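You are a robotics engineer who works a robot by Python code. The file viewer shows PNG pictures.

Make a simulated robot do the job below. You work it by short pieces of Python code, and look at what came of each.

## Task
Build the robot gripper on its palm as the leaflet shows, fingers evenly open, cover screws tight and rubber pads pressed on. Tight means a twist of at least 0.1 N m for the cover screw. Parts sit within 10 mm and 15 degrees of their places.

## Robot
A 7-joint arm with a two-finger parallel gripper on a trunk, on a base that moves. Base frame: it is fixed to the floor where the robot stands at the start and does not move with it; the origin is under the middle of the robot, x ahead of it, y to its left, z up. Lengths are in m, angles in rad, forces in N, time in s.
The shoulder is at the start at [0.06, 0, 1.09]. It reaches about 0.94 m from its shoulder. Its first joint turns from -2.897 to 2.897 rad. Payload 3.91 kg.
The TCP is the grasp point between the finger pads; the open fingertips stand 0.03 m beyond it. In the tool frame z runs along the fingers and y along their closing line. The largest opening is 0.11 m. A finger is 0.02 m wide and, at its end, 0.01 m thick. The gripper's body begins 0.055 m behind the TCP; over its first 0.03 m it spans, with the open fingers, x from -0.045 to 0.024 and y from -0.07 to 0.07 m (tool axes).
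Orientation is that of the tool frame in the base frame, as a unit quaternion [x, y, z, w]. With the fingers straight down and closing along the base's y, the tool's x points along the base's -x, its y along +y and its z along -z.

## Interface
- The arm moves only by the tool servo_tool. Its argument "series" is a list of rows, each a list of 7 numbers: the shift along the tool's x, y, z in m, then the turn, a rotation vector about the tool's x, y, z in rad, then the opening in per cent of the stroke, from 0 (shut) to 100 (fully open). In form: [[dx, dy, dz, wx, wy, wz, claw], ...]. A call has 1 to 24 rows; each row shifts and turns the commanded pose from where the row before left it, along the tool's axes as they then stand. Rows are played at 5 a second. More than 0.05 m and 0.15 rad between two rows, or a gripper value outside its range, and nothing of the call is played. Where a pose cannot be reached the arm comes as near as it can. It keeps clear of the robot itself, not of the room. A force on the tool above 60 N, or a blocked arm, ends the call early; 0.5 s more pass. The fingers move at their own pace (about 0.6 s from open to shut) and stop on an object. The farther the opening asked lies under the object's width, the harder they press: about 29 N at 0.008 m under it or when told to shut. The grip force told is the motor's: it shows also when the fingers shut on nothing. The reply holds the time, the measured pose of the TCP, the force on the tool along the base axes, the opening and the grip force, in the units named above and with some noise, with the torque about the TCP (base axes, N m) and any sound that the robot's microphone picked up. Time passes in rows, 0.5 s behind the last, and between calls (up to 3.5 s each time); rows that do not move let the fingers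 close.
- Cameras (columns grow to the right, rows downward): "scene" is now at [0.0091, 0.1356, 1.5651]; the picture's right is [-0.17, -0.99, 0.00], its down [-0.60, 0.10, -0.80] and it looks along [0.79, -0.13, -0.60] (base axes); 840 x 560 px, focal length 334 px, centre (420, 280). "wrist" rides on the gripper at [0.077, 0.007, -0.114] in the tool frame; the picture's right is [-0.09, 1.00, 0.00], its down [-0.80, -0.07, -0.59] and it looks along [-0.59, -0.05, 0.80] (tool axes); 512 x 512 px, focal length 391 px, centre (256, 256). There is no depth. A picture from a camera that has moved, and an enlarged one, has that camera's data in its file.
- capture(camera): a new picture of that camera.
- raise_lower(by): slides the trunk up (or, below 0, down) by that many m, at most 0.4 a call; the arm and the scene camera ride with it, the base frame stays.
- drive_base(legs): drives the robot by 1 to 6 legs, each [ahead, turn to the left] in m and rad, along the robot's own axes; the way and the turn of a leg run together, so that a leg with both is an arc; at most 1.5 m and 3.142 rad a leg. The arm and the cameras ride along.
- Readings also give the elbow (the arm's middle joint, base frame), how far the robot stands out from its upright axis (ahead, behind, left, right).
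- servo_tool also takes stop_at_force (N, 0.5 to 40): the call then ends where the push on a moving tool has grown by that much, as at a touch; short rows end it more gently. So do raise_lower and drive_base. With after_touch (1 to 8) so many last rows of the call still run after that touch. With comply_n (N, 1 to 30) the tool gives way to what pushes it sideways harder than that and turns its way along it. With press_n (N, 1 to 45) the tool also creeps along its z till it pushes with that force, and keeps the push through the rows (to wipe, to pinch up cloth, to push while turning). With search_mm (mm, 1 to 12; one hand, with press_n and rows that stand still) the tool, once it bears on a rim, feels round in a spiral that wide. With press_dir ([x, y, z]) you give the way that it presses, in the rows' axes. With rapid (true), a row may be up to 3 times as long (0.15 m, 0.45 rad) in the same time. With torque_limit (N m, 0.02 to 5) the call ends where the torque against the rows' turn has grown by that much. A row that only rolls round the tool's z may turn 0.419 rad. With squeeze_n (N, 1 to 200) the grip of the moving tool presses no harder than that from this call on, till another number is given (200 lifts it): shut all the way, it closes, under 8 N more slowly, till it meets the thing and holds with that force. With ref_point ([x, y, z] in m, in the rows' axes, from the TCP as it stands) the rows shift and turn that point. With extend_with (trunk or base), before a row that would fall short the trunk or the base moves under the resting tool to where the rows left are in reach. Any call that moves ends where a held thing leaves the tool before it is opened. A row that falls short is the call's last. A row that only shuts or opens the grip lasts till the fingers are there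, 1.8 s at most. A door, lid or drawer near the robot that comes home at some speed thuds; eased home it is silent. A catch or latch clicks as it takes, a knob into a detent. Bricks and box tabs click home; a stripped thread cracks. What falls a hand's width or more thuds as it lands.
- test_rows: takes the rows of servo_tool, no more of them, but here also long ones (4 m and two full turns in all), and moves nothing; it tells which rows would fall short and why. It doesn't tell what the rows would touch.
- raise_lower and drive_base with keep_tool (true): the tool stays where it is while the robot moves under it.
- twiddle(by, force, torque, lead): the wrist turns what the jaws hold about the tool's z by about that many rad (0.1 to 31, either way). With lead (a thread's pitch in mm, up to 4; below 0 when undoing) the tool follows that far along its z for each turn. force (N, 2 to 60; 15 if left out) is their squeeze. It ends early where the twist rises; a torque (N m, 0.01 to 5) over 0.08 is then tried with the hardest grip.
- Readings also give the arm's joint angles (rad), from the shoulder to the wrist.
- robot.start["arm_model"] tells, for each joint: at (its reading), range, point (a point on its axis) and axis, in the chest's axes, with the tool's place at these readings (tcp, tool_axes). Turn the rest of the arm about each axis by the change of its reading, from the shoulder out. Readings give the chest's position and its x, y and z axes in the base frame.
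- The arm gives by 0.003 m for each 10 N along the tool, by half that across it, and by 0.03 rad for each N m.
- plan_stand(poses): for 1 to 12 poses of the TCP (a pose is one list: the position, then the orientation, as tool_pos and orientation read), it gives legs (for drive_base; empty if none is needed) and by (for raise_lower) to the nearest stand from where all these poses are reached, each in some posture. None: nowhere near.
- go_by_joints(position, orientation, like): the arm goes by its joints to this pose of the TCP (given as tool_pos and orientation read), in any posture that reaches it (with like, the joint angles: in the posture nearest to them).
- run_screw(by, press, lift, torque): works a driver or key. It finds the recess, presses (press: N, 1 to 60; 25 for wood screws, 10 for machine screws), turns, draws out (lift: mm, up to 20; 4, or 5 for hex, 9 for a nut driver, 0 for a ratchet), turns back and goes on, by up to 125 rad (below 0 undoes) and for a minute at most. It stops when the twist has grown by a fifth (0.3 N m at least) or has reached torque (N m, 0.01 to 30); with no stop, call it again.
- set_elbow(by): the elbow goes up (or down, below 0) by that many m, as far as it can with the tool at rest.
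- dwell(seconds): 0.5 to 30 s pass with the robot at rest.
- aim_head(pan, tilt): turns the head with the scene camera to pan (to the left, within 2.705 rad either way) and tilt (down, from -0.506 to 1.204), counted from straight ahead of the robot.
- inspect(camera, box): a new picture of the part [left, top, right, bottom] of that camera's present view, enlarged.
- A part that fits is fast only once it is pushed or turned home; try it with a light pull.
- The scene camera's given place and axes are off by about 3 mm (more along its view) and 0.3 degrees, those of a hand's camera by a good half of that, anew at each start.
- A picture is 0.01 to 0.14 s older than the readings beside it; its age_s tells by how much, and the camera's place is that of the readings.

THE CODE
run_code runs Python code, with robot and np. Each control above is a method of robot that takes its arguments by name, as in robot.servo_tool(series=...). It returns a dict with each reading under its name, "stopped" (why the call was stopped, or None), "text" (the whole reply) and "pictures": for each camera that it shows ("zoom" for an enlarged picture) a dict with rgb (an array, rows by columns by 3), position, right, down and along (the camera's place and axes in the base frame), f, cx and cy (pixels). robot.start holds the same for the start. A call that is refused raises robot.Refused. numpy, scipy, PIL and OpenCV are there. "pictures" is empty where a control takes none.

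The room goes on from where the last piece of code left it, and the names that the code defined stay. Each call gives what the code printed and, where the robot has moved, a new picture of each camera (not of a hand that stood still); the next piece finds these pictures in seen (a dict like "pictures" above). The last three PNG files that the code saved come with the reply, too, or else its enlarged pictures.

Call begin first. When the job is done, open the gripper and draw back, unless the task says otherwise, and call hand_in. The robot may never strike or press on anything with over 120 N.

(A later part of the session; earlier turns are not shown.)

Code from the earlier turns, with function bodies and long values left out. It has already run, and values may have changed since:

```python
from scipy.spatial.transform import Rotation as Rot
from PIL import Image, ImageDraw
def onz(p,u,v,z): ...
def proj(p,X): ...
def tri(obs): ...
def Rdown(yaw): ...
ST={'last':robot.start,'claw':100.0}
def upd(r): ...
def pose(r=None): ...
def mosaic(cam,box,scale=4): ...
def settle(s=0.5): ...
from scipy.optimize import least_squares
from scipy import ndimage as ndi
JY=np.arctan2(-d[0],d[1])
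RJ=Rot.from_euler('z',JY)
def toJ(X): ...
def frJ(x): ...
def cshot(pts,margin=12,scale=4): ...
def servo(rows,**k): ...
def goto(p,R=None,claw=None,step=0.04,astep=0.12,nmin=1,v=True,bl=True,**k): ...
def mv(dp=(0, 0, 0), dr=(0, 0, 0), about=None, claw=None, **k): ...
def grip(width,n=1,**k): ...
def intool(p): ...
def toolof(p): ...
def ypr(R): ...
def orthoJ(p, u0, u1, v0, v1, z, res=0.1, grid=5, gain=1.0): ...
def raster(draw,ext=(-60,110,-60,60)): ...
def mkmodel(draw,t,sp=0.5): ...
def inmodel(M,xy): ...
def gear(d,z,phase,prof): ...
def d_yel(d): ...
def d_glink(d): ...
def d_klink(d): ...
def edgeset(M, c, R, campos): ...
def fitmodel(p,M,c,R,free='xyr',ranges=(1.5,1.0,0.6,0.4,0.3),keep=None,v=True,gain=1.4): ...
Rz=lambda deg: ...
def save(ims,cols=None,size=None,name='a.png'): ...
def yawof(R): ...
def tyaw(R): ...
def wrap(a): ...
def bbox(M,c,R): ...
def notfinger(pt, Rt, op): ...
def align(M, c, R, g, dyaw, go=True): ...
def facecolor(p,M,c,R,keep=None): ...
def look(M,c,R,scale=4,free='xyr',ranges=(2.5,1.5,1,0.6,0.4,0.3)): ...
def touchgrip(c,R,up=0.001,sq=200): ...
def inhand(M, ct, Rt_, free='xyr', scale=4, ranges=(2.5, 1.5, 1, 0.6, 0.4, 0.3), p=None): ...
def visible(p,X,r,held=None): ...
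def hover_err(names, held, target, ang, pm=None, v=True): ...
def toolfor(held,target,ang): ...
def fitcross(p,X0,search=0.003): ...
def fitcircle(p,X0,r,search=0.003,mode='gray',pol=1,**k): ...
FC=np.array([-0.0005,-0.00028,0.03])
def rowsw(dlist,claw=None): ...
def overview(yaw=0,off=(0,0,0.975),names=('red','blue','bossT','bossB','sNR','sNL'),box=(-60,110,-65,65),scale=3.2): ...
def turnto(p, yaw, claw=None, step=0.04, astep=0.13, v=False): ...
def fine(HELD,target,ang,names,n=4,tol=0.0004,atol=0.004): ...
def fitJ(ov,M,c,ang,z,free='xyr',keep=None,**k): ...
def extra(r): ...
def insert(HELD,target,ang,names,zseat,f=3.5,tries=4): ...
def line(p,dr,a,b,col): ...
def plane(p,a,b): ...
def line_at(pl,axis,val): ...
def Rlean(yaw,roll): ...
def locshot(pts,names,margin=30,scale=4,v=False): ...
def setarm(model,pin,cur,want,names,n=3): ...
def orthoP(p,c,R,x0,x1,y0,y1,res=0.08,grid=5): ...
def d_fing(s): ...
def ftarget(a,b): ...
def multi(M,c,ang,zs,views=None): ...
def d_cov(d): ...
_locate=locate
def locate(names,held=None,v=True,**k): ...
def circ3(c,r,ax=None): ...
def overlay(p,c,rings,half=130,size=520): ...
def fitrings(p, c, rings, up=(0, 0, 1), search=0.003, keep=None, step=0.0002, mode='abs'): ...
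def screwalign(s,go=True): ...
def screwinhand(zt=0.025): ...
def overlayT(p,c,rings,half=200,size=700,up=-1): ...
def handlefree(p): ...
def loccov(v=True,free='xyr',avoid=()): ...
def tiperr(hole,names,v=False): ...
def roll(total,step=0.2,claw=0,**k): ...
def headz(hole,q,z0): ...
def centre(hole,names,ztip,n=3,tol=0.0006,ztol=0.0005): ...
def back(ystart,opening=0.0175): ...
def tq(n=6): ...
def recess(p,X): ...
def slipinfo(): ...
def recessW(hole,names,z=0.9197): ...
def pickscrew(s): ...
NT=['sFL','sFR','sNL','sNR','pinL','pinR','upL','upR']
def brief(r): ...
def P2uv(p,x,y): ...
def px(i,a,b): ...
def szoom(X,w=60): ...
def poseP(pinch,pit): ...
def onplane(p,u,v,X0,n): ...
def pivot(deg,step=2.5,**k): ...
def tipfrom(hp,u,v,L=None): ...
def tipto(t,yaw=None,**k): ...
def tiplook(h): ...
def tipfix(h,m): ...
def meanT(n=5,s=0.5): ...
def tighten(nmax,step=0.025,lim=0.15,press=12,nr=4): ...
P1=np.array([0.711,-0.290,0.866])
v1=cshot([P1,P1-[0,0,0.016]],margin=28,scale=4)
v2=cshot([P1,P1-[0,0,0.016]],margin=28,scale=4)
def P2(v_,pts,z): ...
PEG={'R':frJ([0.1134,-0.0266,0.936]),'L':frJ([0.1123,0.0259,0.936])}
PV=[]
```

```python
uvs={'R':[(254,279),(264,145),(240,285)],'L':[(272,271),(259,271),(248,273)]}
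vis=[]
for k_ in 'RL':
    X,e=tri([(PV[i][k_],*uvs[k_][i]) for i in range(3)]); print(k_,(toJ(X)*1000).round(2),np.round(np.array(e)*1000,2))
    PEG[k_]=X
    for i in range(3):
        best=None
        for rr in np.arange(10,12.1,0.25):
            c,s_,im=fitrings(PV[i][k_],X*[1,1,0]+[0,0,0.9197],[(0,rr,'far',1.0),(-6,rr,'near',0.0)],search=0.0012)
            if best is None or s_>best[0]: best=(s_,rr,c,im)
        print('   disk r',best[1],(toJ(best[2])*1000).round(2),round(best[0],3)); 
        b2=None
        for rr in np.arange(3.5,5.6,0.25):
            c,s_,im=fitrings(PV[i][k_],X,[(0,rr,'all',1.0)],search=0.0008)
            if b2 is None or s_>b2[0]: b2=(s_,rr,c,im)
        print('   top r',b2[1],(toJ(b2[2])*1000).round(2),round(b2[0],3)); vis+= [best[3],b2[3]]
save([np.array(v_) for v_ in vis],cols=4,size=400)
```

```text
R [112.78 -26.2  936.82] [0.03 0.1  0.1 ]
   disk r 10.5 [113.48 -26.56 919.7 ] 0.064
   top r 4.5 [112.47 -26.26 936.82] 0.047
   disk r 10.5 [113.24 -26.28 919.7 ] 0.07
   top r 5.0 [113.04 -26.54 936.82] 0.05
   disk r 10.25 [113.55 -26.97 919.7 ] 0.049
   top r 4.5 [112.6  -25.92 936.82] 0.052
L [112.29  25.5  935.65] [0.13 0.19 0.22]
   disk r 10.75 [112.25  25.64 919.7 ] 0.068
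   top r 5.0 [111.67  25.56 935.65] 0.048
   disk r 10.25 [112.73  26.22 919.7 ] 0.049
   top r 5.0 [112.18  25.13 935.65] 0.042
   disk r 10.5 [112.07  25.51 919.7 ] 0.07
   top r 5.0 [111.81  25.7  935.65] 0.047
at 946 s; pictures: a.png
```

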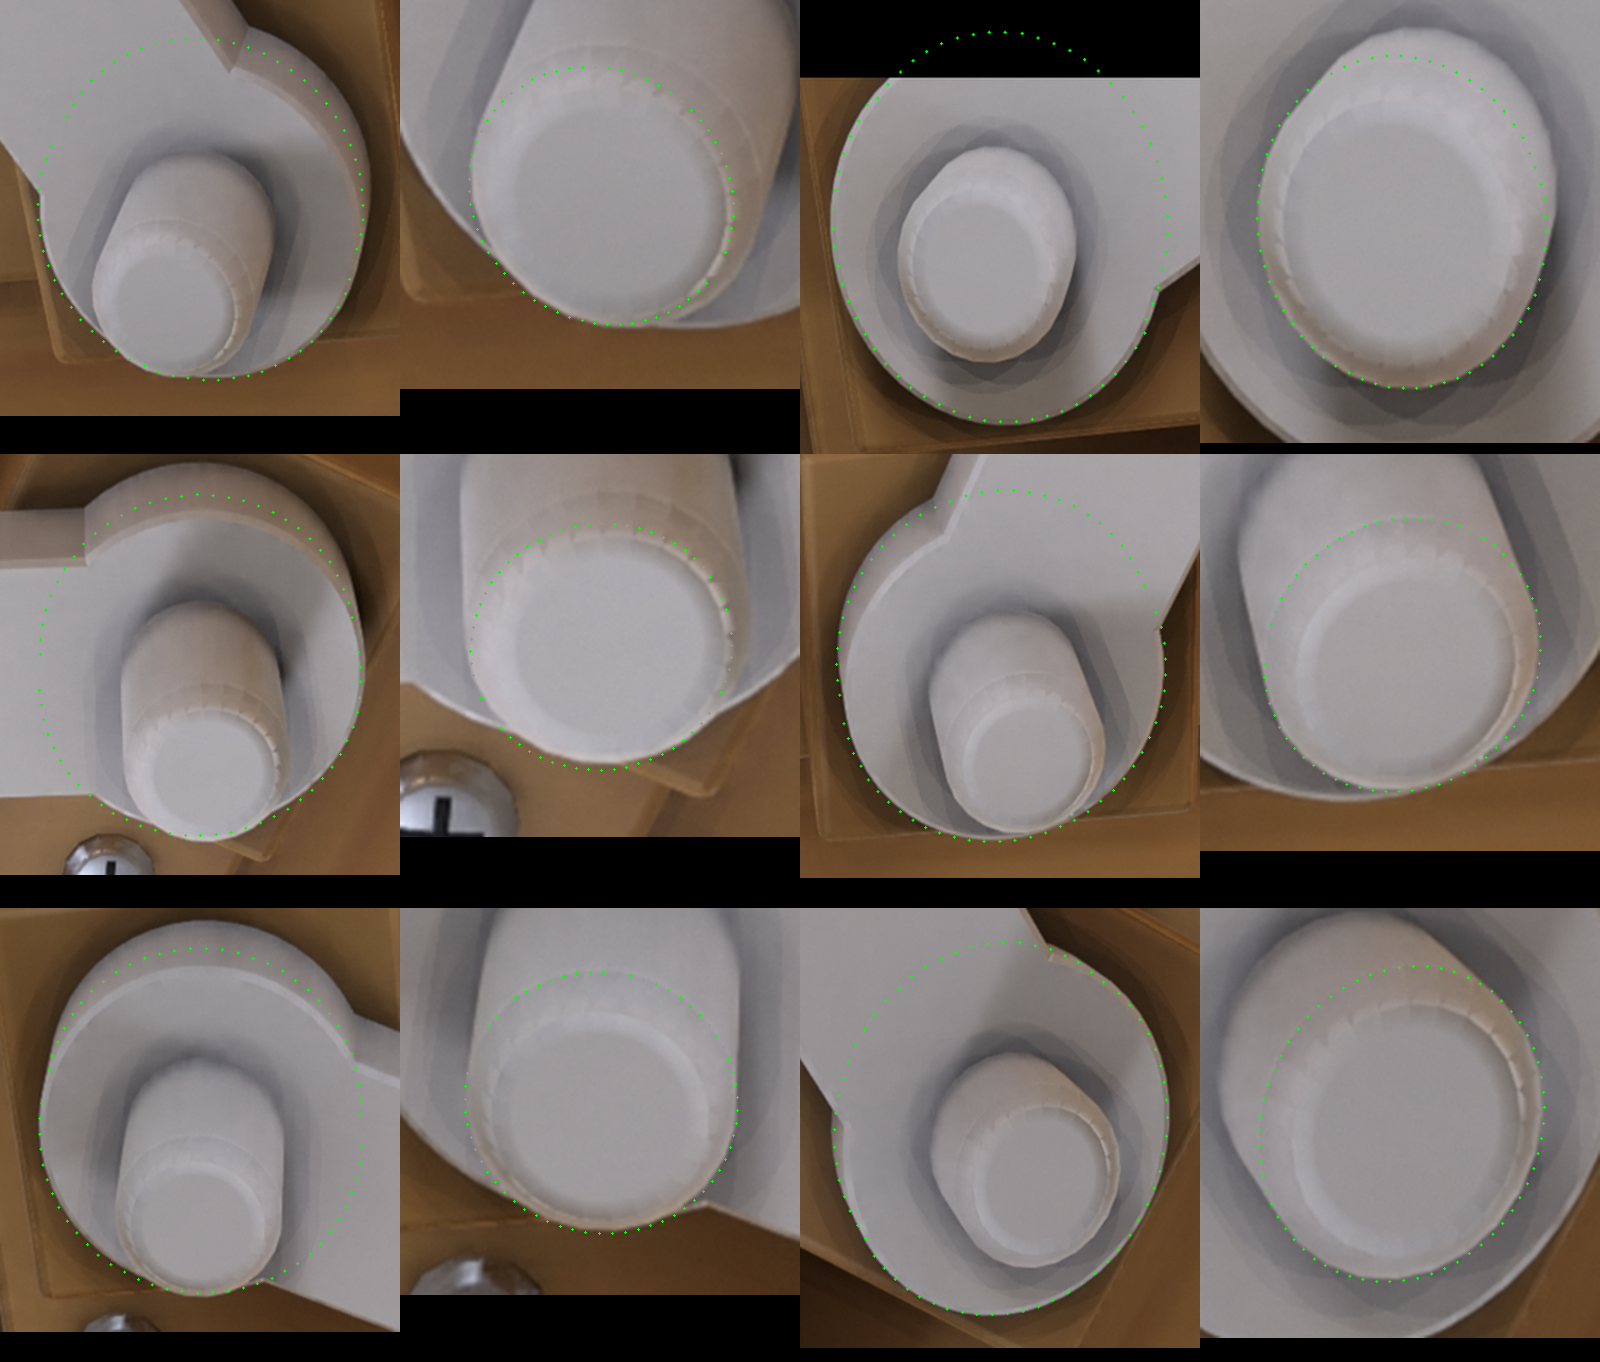

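```python
PEG={'R':frJ([0.1129,-0.0263,0.9362]),'L':frJ([0.1121,0.0255,0.9362])}
PADR=[(0,5.67,'all',1.0),(0,10.37,'far',1.0),(-15.4,10.37,'near',0.6)]
YQ=JY+np.pi/2
def padlook(P,search=0.004):
    m=cshot([P,P-[0,0,0.0154]],margin=28,scale=4)
    c,s_,im=fitrings(m,P,PADR,search=search,step=0.00025)
    p,R=toolof(m); f=p+R.apply(FC); d=(c-f)*[1,1,0]
    print('pad',c.round(4),'score %.3f'%s_,'d',(d*1000).round(2)); return c,d,im
def pickpad(P,yaw):
    R=Rdown(yaw); ims=[]
    turnto([P[0],P[1],0.99],yaw,claw=33)
    goto([P[0],P[1],0.92],R,claw=33,v=False); settle()
    c,d,im=padlook(P); ims.append(im)
    mv(d+[0,0,-0.02],v=False); settle()
    c,d,im=padlook(c,0.003); ims.append(im)
    return c,d,ims
ST['yaw']=JY+np.radians(-60)
turnto(frJ([0.11,-0.06,1.0]),YQ,claw=33)
P1=np.array([0.7124,-0.285,0.8654])
c,d,ims=pickpad(P1,YQ)
save([np.array(i_) for i_ in ims])
```

```text
pad [ 0.7115 -0.2865  0.8654] score 0.068 d [-1.58 -0.76 -0.  ]
pad [ 0.7122 -0.2851  0.8654] score 0.068 d [ 0.18  0.69 -0.  ]
at 955 s; pictures: scene, wrist, a.png
```

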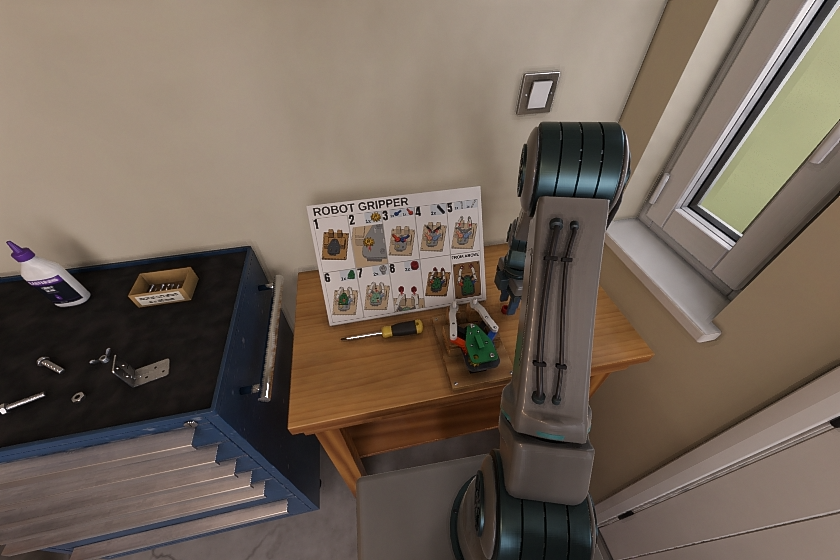

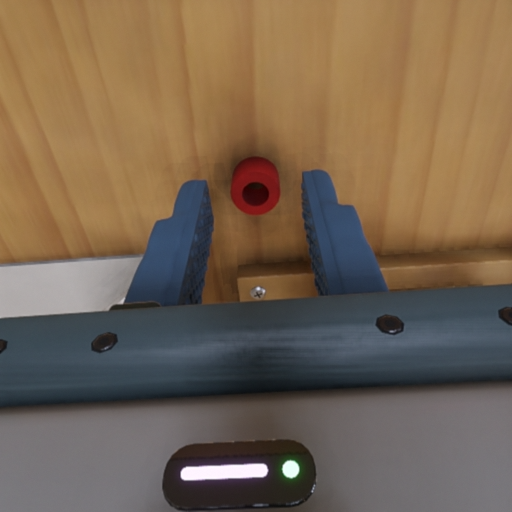

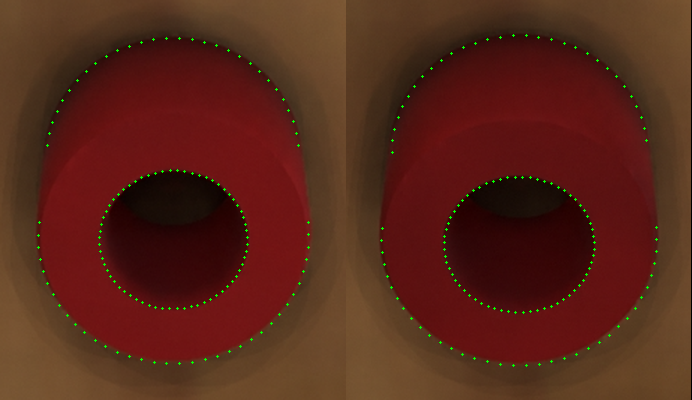

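```python
def grabpad(d):
    p,R=ST['cmd']
    r=goto([p[0]+d[0],p[1]+d[1],0.8835],step=0.005,bl=False,stop_at_force=4); settle()
    grip(0,squeeze_n=5); r=grip(0,n=2,squeeze_n=200)
    zg=pose()[0][2]
    r=mv([0,0,0.03],step=0.015); settle()
    return zg
def padinhand(zt):
    hp=intool(mosaic('wrist',[256-64,205-64,256+64,205+64],4))
    # work in a frame with z up (tool z negated)
    Fm=np.diag([-1.,1,-1]); q=dict(hp)
    for k in ('position','right','down','along'): q[k]=Fm@np.array(hp[k])
    best=None
    for z in zt+np.arange(-0.002,0.00201,0.0005):
        c,s_,im=fitrings(q,np.array([0,0,-z]),PADR,search=0.002,step=0.00025,keep=lambda _,X: np.abs(X[:,1])<0.008)
        if best is None or s_>best[0]: best=(s_,Fm@c,im)
    print('pad top in tool',(best[1]*1000).round(2),'score %.3f'%best[0]); return best[1],best[2],hp
zg=grabpad(d)
cT,im,hp=padinhand(zg-0.8654)
save([np.array(im),hp['rgb']],size=600)
```

```text
t 955.9 pos [ 0.7113 -0.2864  0.8823] ypr [ 1.708  0.002 -0.001] F [0.5, -0.4, 0.4] T [0.04, -0.01, 0.04] open 0.0357 ff 0.0 
t 958.0 pos [ 0.7112 -0.2861  0.8841] ypr [ 1.708  0.003 -0.003] F [-0.7, -0.1, 0.2] T [0.01, 0.0, -0.03] open 0.0204 ff 7.3 
t 958.5 pos [ 0.7113 -0.2861  0.8841] ypr [ 1.708  0.003 -0.003] F [-0.5, -0.1, 0.6] T [0.01, -0.02, 0.01] open 0.0197 ff 27.8 
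t 959.4 pos [ 0.7114 -0.2845  0.9136] ypr [ 1.708  0.003 -0.003] F [0.0, 0.2, 0.5] T [0.0, 0.01, 0.01] open 0.0197 ff 27.6 
pad top in tool [-1.18 -0.22 16.7 ] score 0.067
at 960 s; pictures: scene, wrist, a.png
```

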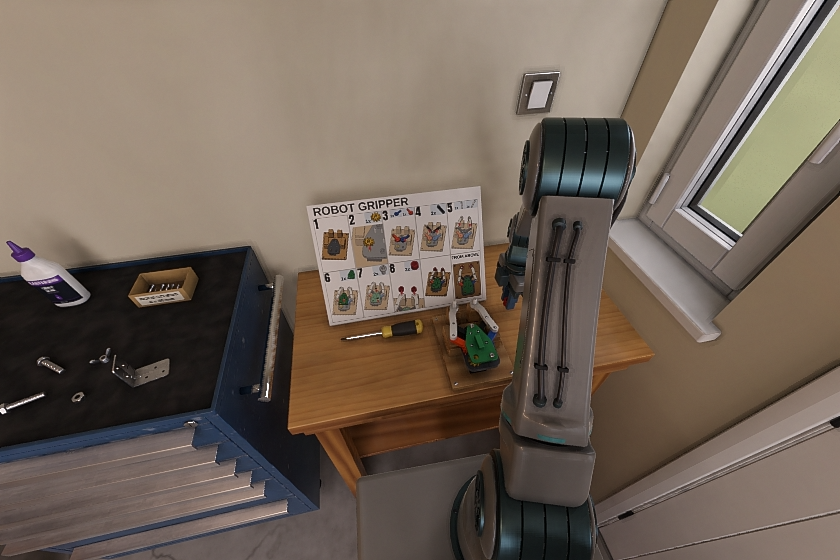

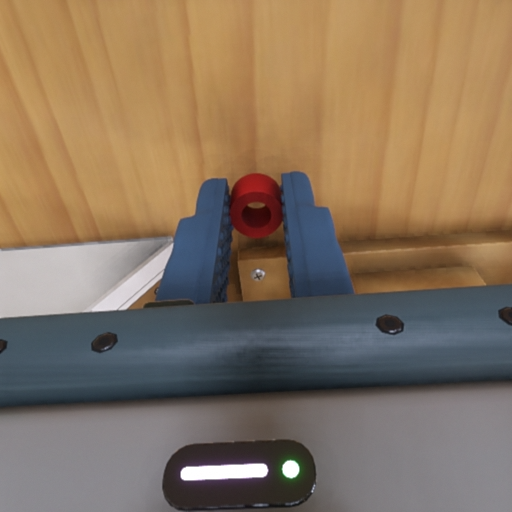

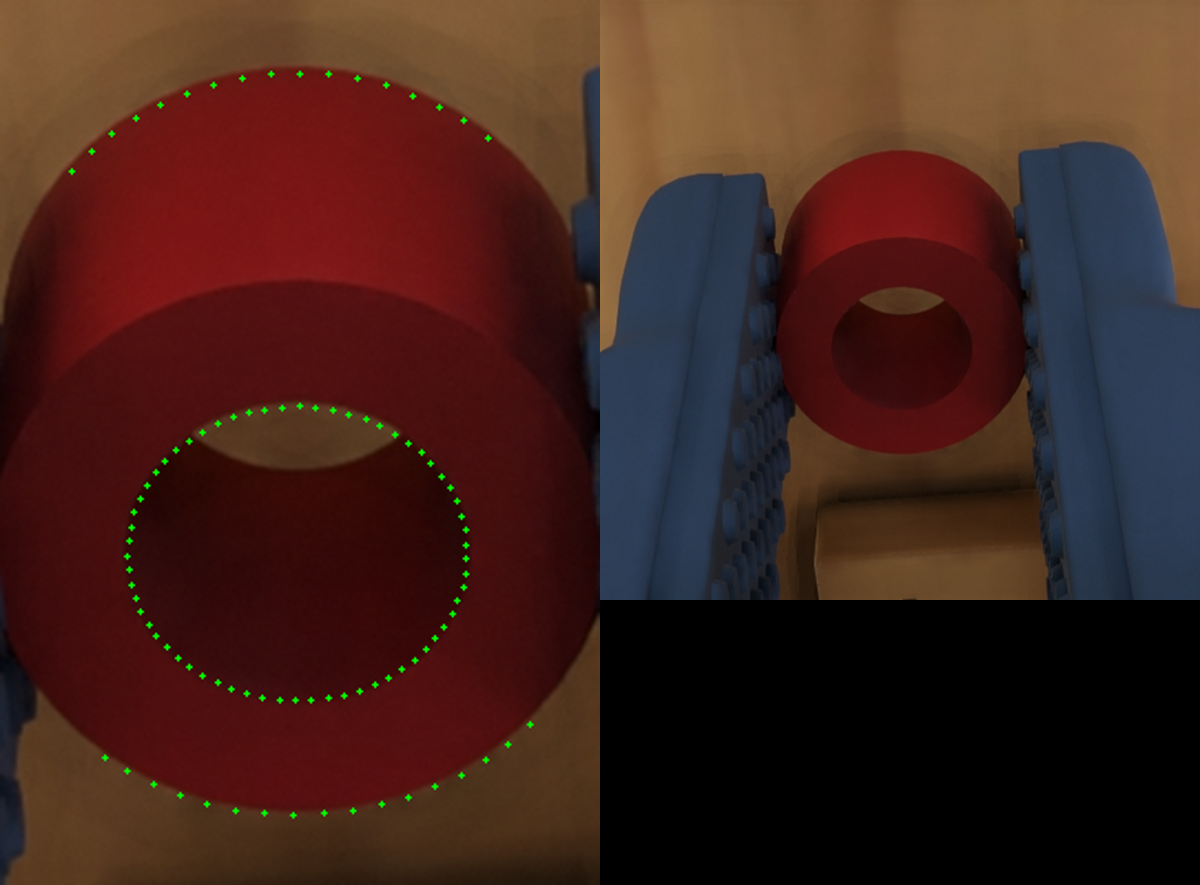

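```python
def ringfit(p,c0,ax0,rings,free=(0,1,2,3,4),keep=None,prior=None,rad=False):
    # rings: (depth along ax mm, r mm, part); ax points from the visible face away from the camera
    img=ndi.gaussian_filter(np.log(p['rgb'].astype(np.float32)+15),(1.0,1.0,0))
    ax0=np.array(ax0,float); e1=p['position']-c0; e1=e1-ax0*(e1@ax0); e1/=np.linalg.norm(e1); e2=np.cross(ax0,e1)
    th=np.radians(np.arange(0,360,4.)); L=[]
    for j,(dz,r,(lo,hi)) in enumerate(rings):
        for t in th:
            if lo<=np.cos(t)<=hi: L.append((j,dz,r,t))
    L=np.array(L)
    def pts(x):
        R=Rot.from_rotvec(e1*x[4]+e2*x[3]); r=L[:,2]+(x[5:][L[:,0].astype(int)] if rad else 0); dz=L[:,1]
        n=np.cos(L[:,3])[:,None]*e1+np.sin(L[:,3])[:,None]*e2
        P=c0+x[:3]/1000+R.apply(n*r[:,None]/1000+ax0*dz[:,None]/1000); T=R.apply(np.cross(ax0,n))
        uv=proj(p,P); tg=proj(p,P+T*1e-5)-uv; tg/=np.linalg.norm(tg,axis=1,keepdims=True); return uv,np.c_[tg[:,1],-tg[:,0]],P
    x=np.zeros(5+(len(rings) if rad else 0)); fr=list(free)+(list(range(5,len(x))))
    for w in (8,5,3,2):
        uv,n,P=pts(x); s=np.arange(-w,w+.01,.25); S=uv[:,None]+n[:,None]*s[None,:,None]
        pr=np.stack([ndi.map_coordinates(img[...,k],[S[...,1]-.5,S[...,0]-.5],order=3,mode='nearest') for k in range(3)],-1)
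        g=np.linalg.norm(np.gradient(pr,axis=1),axis=-1)*4; i=g.argmax(1); ok=(i>0)&(i<len(s)-1)&(g.max(1)>0.02)
        if keep is not None: ok&=keep(P)
        E=uv+n*s[i][:,None]
        def res(y):
            xx=x.copy(); xx[fr]=y; u,nn,_=pts(xx); r_=((E-u)*nn).sum(1)[ok]
            return np.r_[r_,prior(xx)] if prior else r_
        o=least_squares(res,x[fr],loss='soft_l1',f_scale=0.5,x_scale=np.array([1,1,1,.02,.02]+[1]*9)[fr]); x[fr]=o.x
    uv,n,P=pts(x); l,t=(uv.min(0)-25).astype(int); r_,b=(uv.max(0)+25).astype(int); s=600/max(r_-l,b-t)
    im=Image.fromarray(p['rgb']).crop((l,t,r_,b)).resize((int((r_-l)*s),int((b-t)*s)),Image.LANCZOS); d=ImageDraw.Draw(im)
    for (a_,b_),k in zip((uv-[l,t])*s,ok): d.ellipse([a_-1,b_-1,a_+1,b_+1],fill=(0,255,0) if k else (0,0,255))
    R=Rot.from_rotvec(e1*x[4]+e2*x[3])
    return c0+x[:3]/1000,R.apply(ax0),x,np.sqrt(np.mean(o.fun**2)),im
RG=[(0,5.67,(-1,1)),(0,10.37,(-1,1)),(15.4,10.37,(0.1,1)),(15.4,5.67,(-1,-0.8))]
vis=[]
for v_ in (v1,v2):
    c,s_,im=fitrings(v_,P1,PADR,search=0.003)
    c,ax,x,e,im=ringfit(v_,c,[0,0,-1],RG,free=(0,1),rad=True); print(c,x.round(2),e); vis.append(im)
c,ax,x,e,im=ringfit(hp,cT,[0,0,1],RG,keep=lambda P:np.abs(P[:,1])<0.009); print((c*1000).round(2),ax,x.round(3),e); vis.append(im)
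save([np.array(v_) for v_ in vis],size=530)
```

```text
[ 0.7126 -0.2842  0.8654] [ 0.01  0.12  0.    0.    0.   -0.01 -0.19  0.13 -0.23] 0.4871295873916861
[ 0.7124 -0.286   0.8654] [ 0.11  0.12  0.    0.    0.   -0.01 -0.16  0.14 -0.27] 0.5016508938416435
[-0.97 -0.2  16.28] [ 0.0193 -0.0001  0.9998] [ 0.202  0.021 -0.424  0.019  0.002] 0.8000384250107104
at 960 s; pictures: a.png
```

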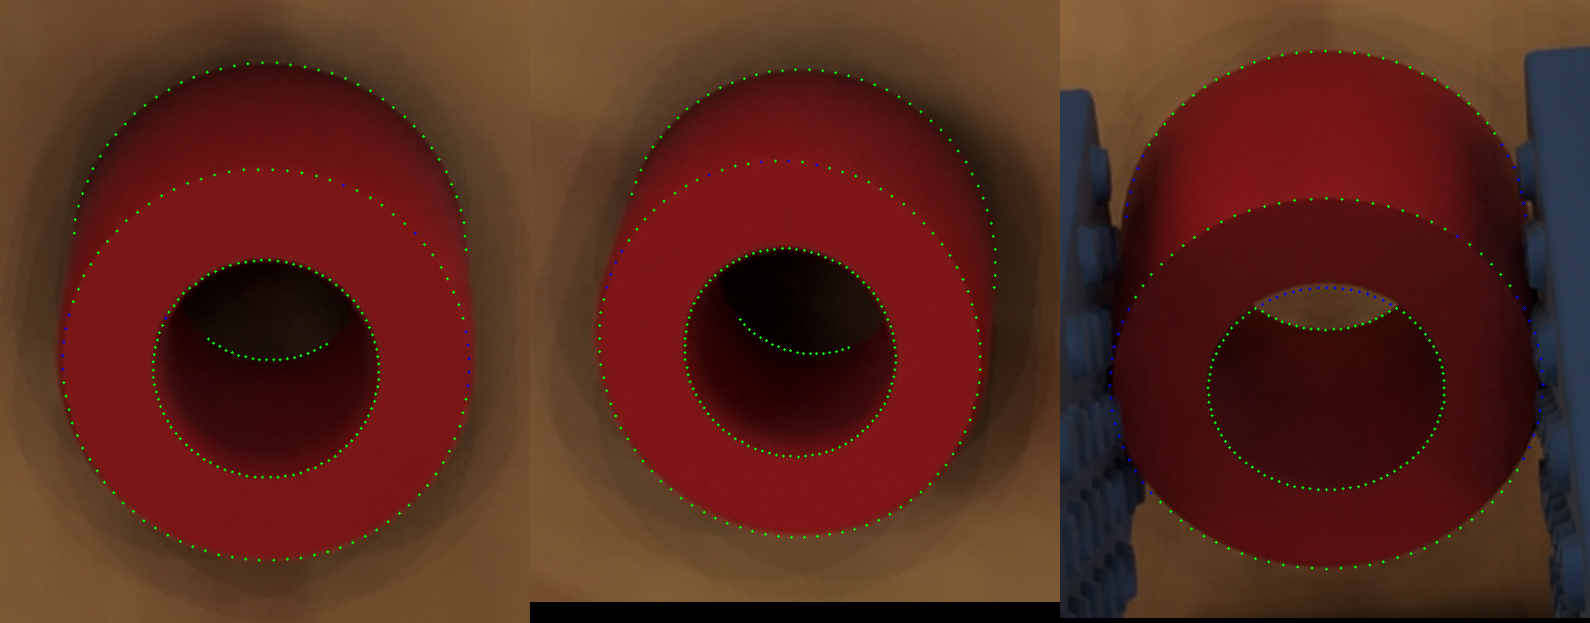

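```python
RG=[(0,5.64,(-1,1)),(0,10.17,(-1,1)),(16.0,10.17,(0.3,1)),(16.0,5.64,(-1,-0.8))]
for v_ in (v1,v2):
    c,s_,im=fitrings(v_,P1,PADR,search=0.003); c[2]=0.866
    c,ax,x,e,im=ringfit(v_,c,[0,0,-1],RG,free=(0,1),rad=True); print(c,x.round(2),e)
    c,ax,x,e,im=ringfit(v_,c,[0,0,-1],RG); print(c,ax,e)
c,ax,x,e,im=ringfit(hp,cT,[0,0,1],RG,keep=lambda P:np.abs(P[:,1])<0.009); print((c*1000).round(2),ax,x.round(3),e)
save([np.array(im)])
```

```text
[ 0.7126 -0.2845  0.866 ] [ 0.01 -0.12  0.    0.    0.   -0.   -0.02  0.13  0.01] 0.5400640862922882
[ 0.7125 -0.2846  0.8663] [ 0.0018 -0.004  -1.    ] 0.6410370361675582
[ 0.7122 -0.2861  0.866 ] [-0.1   0.05  0.    0.    0.    0.    0.02  0.16 -0.04] 0.5352622822241219
[ 0.7119 -0.2862  0.8668] [-0.006   0.0005 -1.    ] 0.545394899477713
[-0.29 -0.15 15.24] [-0.0051 -0.0021  1.    ] [ 0.884  0.079 -1.459 -0.005  0.002] 0.6906751564568981
at 960 s; pictures: a.png
```

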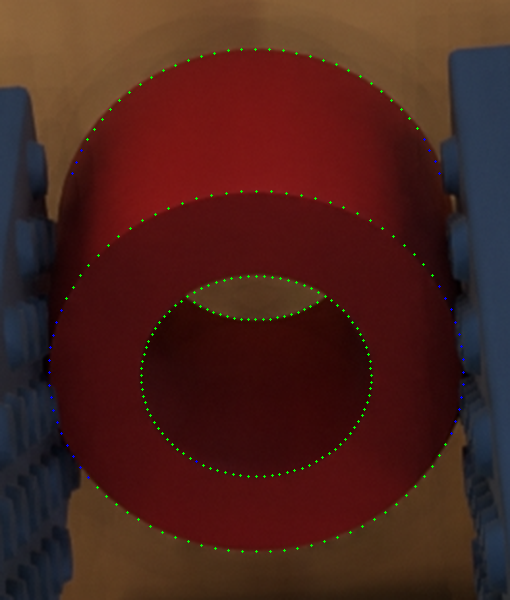

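```python
padB=np.array([-0.0009,-0.0002,0.0323])
def padto(X,**k):
    R=Rdown(ST['yaw']); return goto(np.array(X)-R.apply(padB),R,**k)
def paderr(key,names=NT):
    X=PEG[key]
    q,_=_locate(names); p_,R_=toolof(q); t=p_+R_.apply(padB); d=(X-t)*[1,1,0]
    m=cshot([X+[0,0,0.012],X-[0,0,0.0165]],margin=30,scale=4); m.update({k:q[k] for k in ('position','right','down','along')})
    im=Image.fromarray(m['rgb']).resize((m['rgb'].shape[1]*2,m['rgb'].shape[0]*2),Image.BICUBIC); dr=ImageDraw.Draw(im)
    th=np.linspace(0,2*np.pi,48,endpoint=False); U=np.c_[np.cos(th),np.sin(th),0*th]
    for C,r_,col in ((X,0.0043,'cyan'),(X-[0,0,0.0165],0.0051,'cyan'),(X-[0,0,0.0165],0.0104,'lime'),(t,0.0102,'yellow')):
        for u,v in proj(m,C+U*r_)*2: dr.ellipse([u-1,v-1,u+1,v+1],fill=col)
    print('pad bottom J',(toJ(t)*1000).round(2),'err',(RJ.inv().apply(d)*1000).round(2)[:2],'lean',ypr(R_)[1:].round(4)); return d,t,m,im
p,R=ST['cmd']; goto([p[0],p[1],1.005],v=False)
padto(PEG['R']+[0,0,0.035]); settle()
d,t,m,im1=paderr('R')
save([np.array(im1)])
```

```text
t 962.1 pos [ 0.6907 -0.1898  1.0043] ypr [ 1.702 -0.002  0.004] F [0.5, -1.2, -0.2] T [0.02, -0.03, -0.01] open 0.0197 ff 27.8 
locate ['sFR', 'sNL', 'pinL', 'pinR', 'upL', 'upR'] corr [-1.08  0.89 -0.75  0.81 -2.33 -0.6 ] res mm [-0.02  0.02 -0.01  0.02  0.03 -0.1  -0.03  0.15  0.   -0.03  0.1  -0.42]
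pad bottom J [113.35 -24.84 971.25] err [-0.45 -1.46] lean [-0.0036  0.0025]
at 963 s; pictures: scene, wrist, a.png
```

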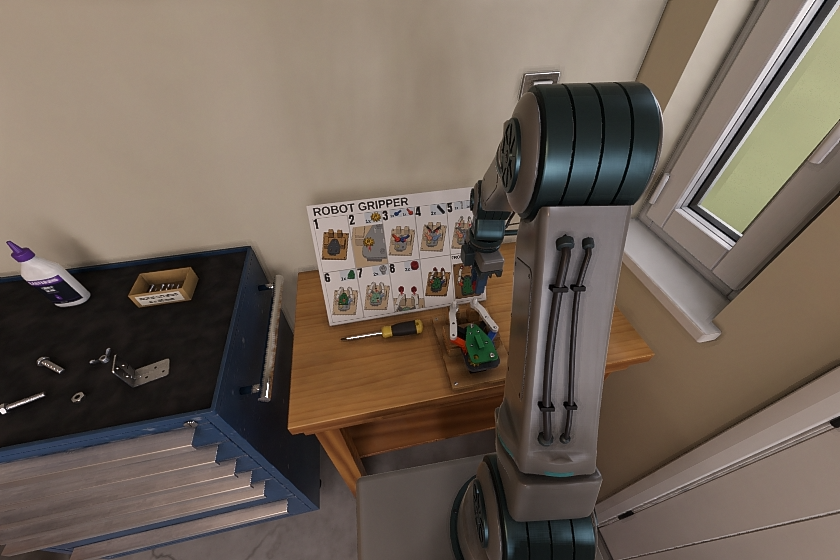

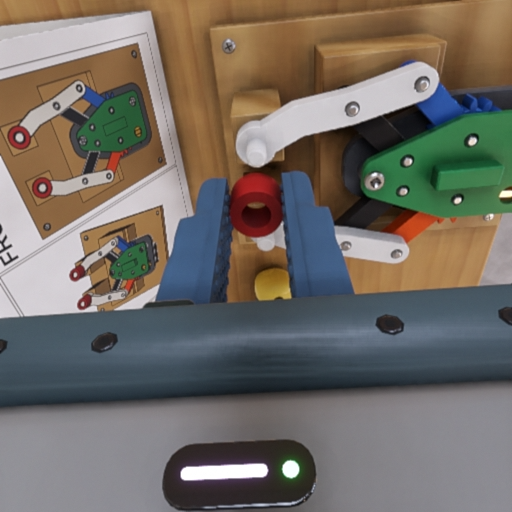

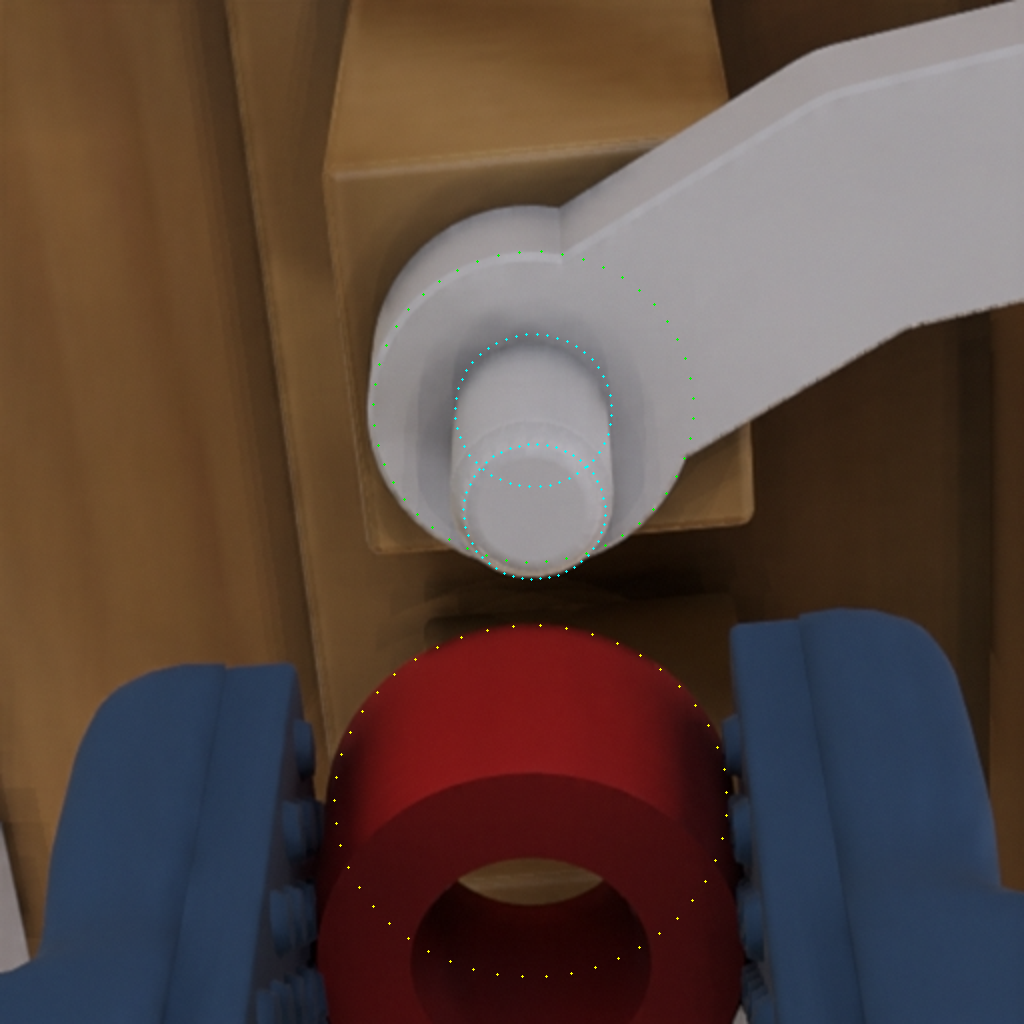

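```python
mv(d+[0,0,-0.0315],step=0.012); settle()
for it in range(4):
    d,t,m,im1=paderr('R')
    if np.linalg.norm(d)<0.0005: break
    mv(d,v=False); settle()
sd=szoom(PEG['R'],30)
save([np.array(im1),sd['rgb']],size=800)
```

```text
t 963.6 pos [ 0.6897 -0.1915  0.9729] ypr [ 1.702 -0.005  0.004] F [-0.3, -0.7, 0.0] T [-0.05, 0.02, -0.01] open 0.0197 ff 27.6 
locate ['sFR', 'pinL', 'pinR', 'upL', 'upR'] corr [-0.53 -0.64 -0.84  1.04 -0.86  0.29] res mm [-0.    0.03 -0.05 -0.04 -0.06  0.15 -0.01  0.02  0.13 -0.43]
pad bottom J [112.69 -25.87 939.57] err [ 0.21 -0.43] lean [-0.0046  0.0045]
at 964 s; pictures: scene, wrist, a.png
```

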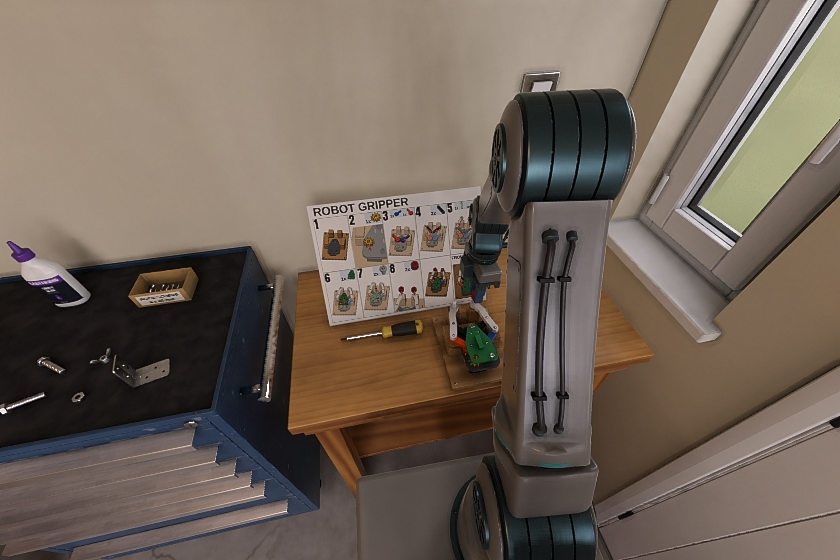

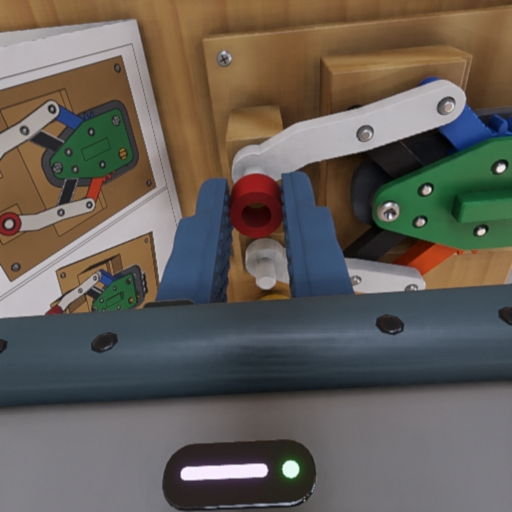

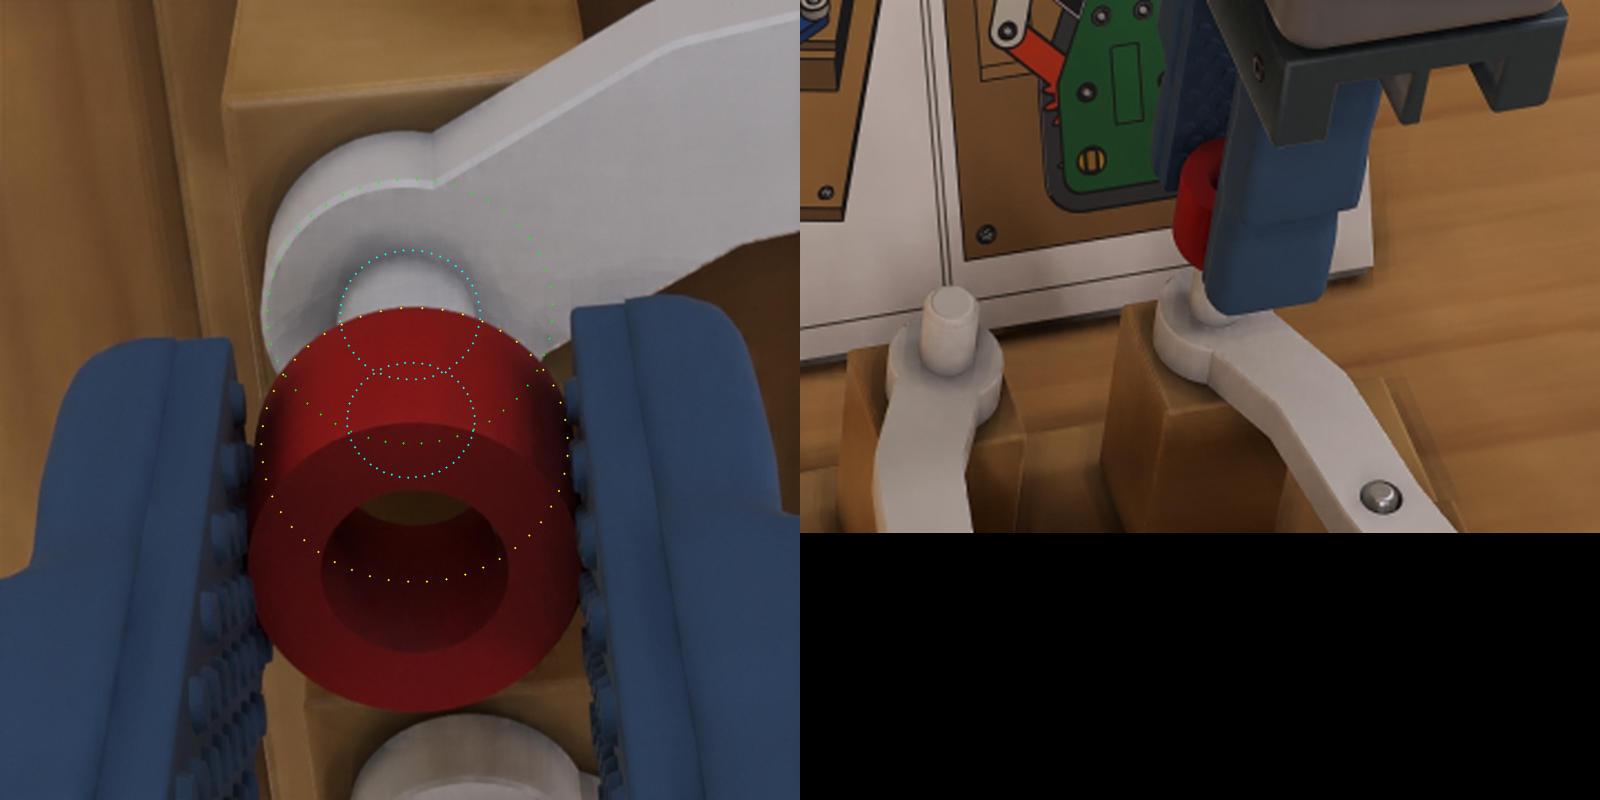

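```python
mv(d*0.8,v=False)
r=servo([[0,0,0.001,0,0,0,0]]*21,stop_at_force=5.0); brief(r)
r=upd(robot.dwell(seconds=0.6)); brief(r)
d,t,m,im1=paderr('R')
sd=szoom(PEG['R'],30)
save([np.array(im1),sd['rgb']],size=800)
```

```text
>> ['heard: snap', 'stopped in row 21: the force on the tool chan']
t 969.3 pos [ 0.6911 -0.193   0.9535] ypr [ 1.702 -0.005  0.004] F [-0.8, 0.5, 0.2] T [0.02, 0.01, -0.01] open 0.0197 ff 26.9 STOP
t 969.9 pos [ 0.6911 -0.193   0.9535] ypr [ 1.702 -0.005  0.004] F [-0.5, 0.2, -0.5] T [0.0, -0.04, -0.05] open 0.0197 ff 27.6 
locate ['sFR', 'pinL', 'upL', 'upR'] corr [-0.07 -0.56  1.07  0.61 -0.17  0.63] res mm [ 0.03  0.02  0.08  0.27 -0.07 -0.15 -0.12 -0.14]
pad bottom J [113.6  -28.08 920.11] err [-0.7   1.78] lean [-0.0061  0.0034]
at 970 s; pictures: scene, wrist, a.png
```

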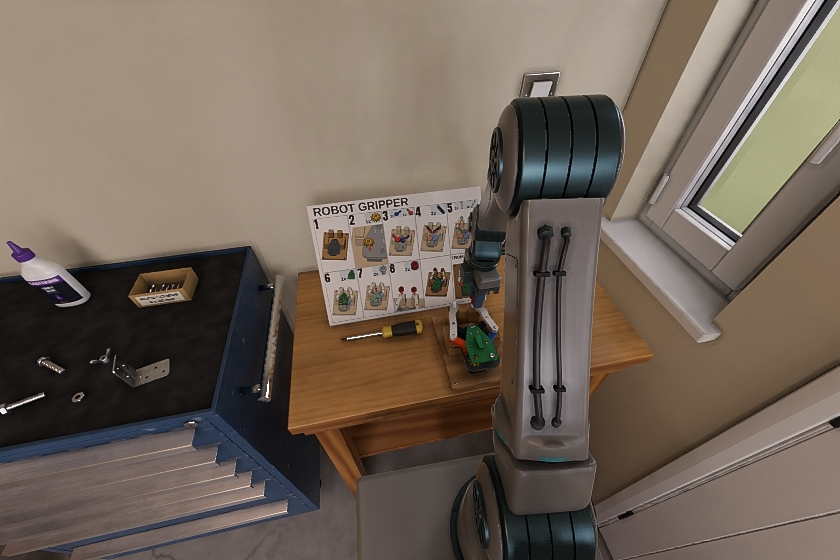

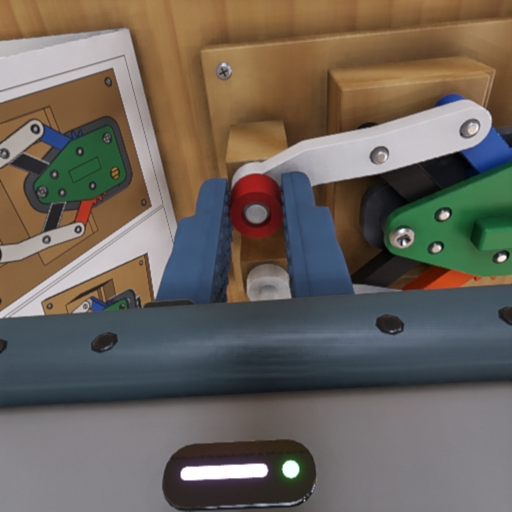

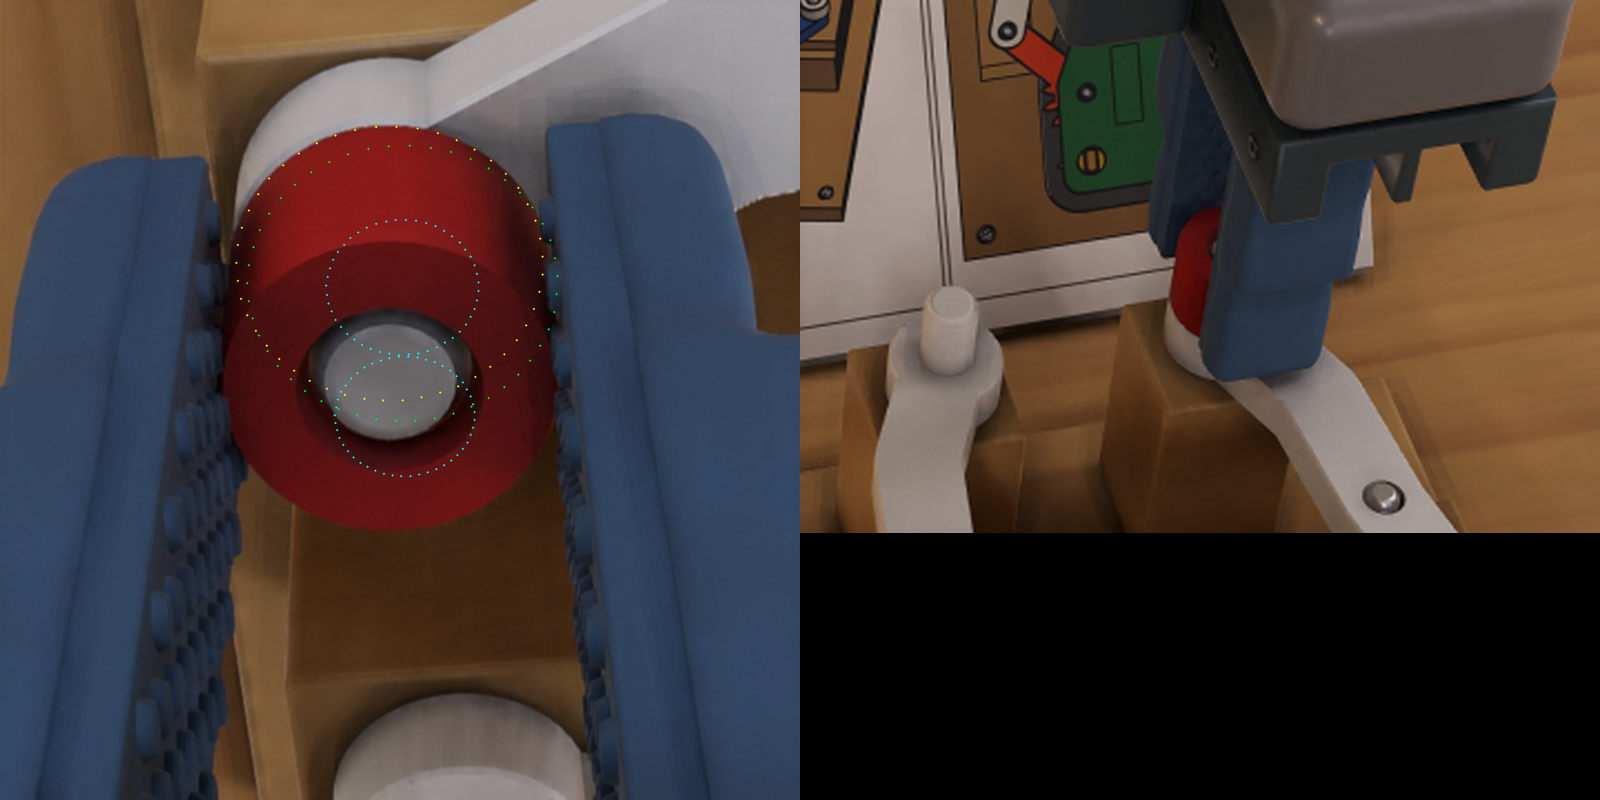

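```python
mv(RJ.apply([-0.0005,0.0014,0]))
r=servo([[0,0,0,0,0,0,0]]*7,press_n=15); brief(r)
d,t,m,im1=paderr('R')
r=servo([[0,0,-0.0005,0,0,0,0]]*1); brief(r)
r=upd(robot.dwell(seconds=0.6)); brief(r)
grip(0.032,3)
r=mv([0,0,0.03],step=0.01); settle()
d,t,m,im2=paderr('R')
sd=szoom(PEG['R'],30)
save([np.array(im1),np.array(im2),sd['rgb']],size=530)
```

```text
t 970.4 pos [ 0.6901 -0.1935  0.9527] ypr [ 1.702 -0.002  0.004] F [-0.8, 0.4, 0.1] T [-0.04, -0.01, 0.02] open 0.0197 ff 27.7 
t 972.0 pos [ 0.6902 -0.1934  0.9525] ypr [ 1.702 -0.002  0.001] F [-1.2, -0.5, 14.5] T [-0.02, 0.07, 0.0] open 0.0197 ff 27.4 
locate ['sFR', 'pinL', 'upL', 'upR'] corr [-0.66 -0.65 -0.31  0.07 -0.15  0.29] res mm [ 0.    0.    0.02 -0.14  0.07 -0.04 -0.15  0.3 ]
pad bottom J [113.07 -26.72 919.17] err [-0.17  0.42] lean [-0.0023  0.0032]
t 972.5 pos [ 0.6902 -0.1934  0.9525] ypr [ 1.702 -0.002  0.001] F [-0.2, -0.3, 14.2] T [-0.02, 0.11, 0.02] open 0.0197 ff 27.2 
t 973.1 pos [ 0.6903 -0.1934  0.9525] ypr [ 1.702 -0.002  0.001] F [-1.3, -0.8, 14.9] T [-0.05, 0.06, -0.02] open 0.0197 ff 27.0 
t 974.3 pos [ 0.6911 -0.1928  0.9513] ypr [ 1.702 -0.005  0.004] F [0.4, 0.6, 0.3] T [-0.03, 0.0, 0.02] open 0.0318 ff 0.1 
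t 975.5 pos [ 0.6889 -0.1918  0.9768] ypr [ 1.702 -0.002  0.004] F [-0.6, 0.2, 0.0] T [-0.05, 0.02, 0.0] open 0.0318 ff 0.1 
locate ['sFR', 'pinL', 'pinR', 'upL', 'upR'] corr [ 0.33 -0.28  0.    0.31  0.06 -0.76] res mm [-0.    0.   -0.06  0.02 -0.06  0.16  0.02  0.04  0.16 -0.42]
pad bottom J [112.01 -26.09 943.53] err [ 0.89 -0.21] lean [-0.0049  0.0049]
at 976 s; pictures: scene, wrist, a.png
```

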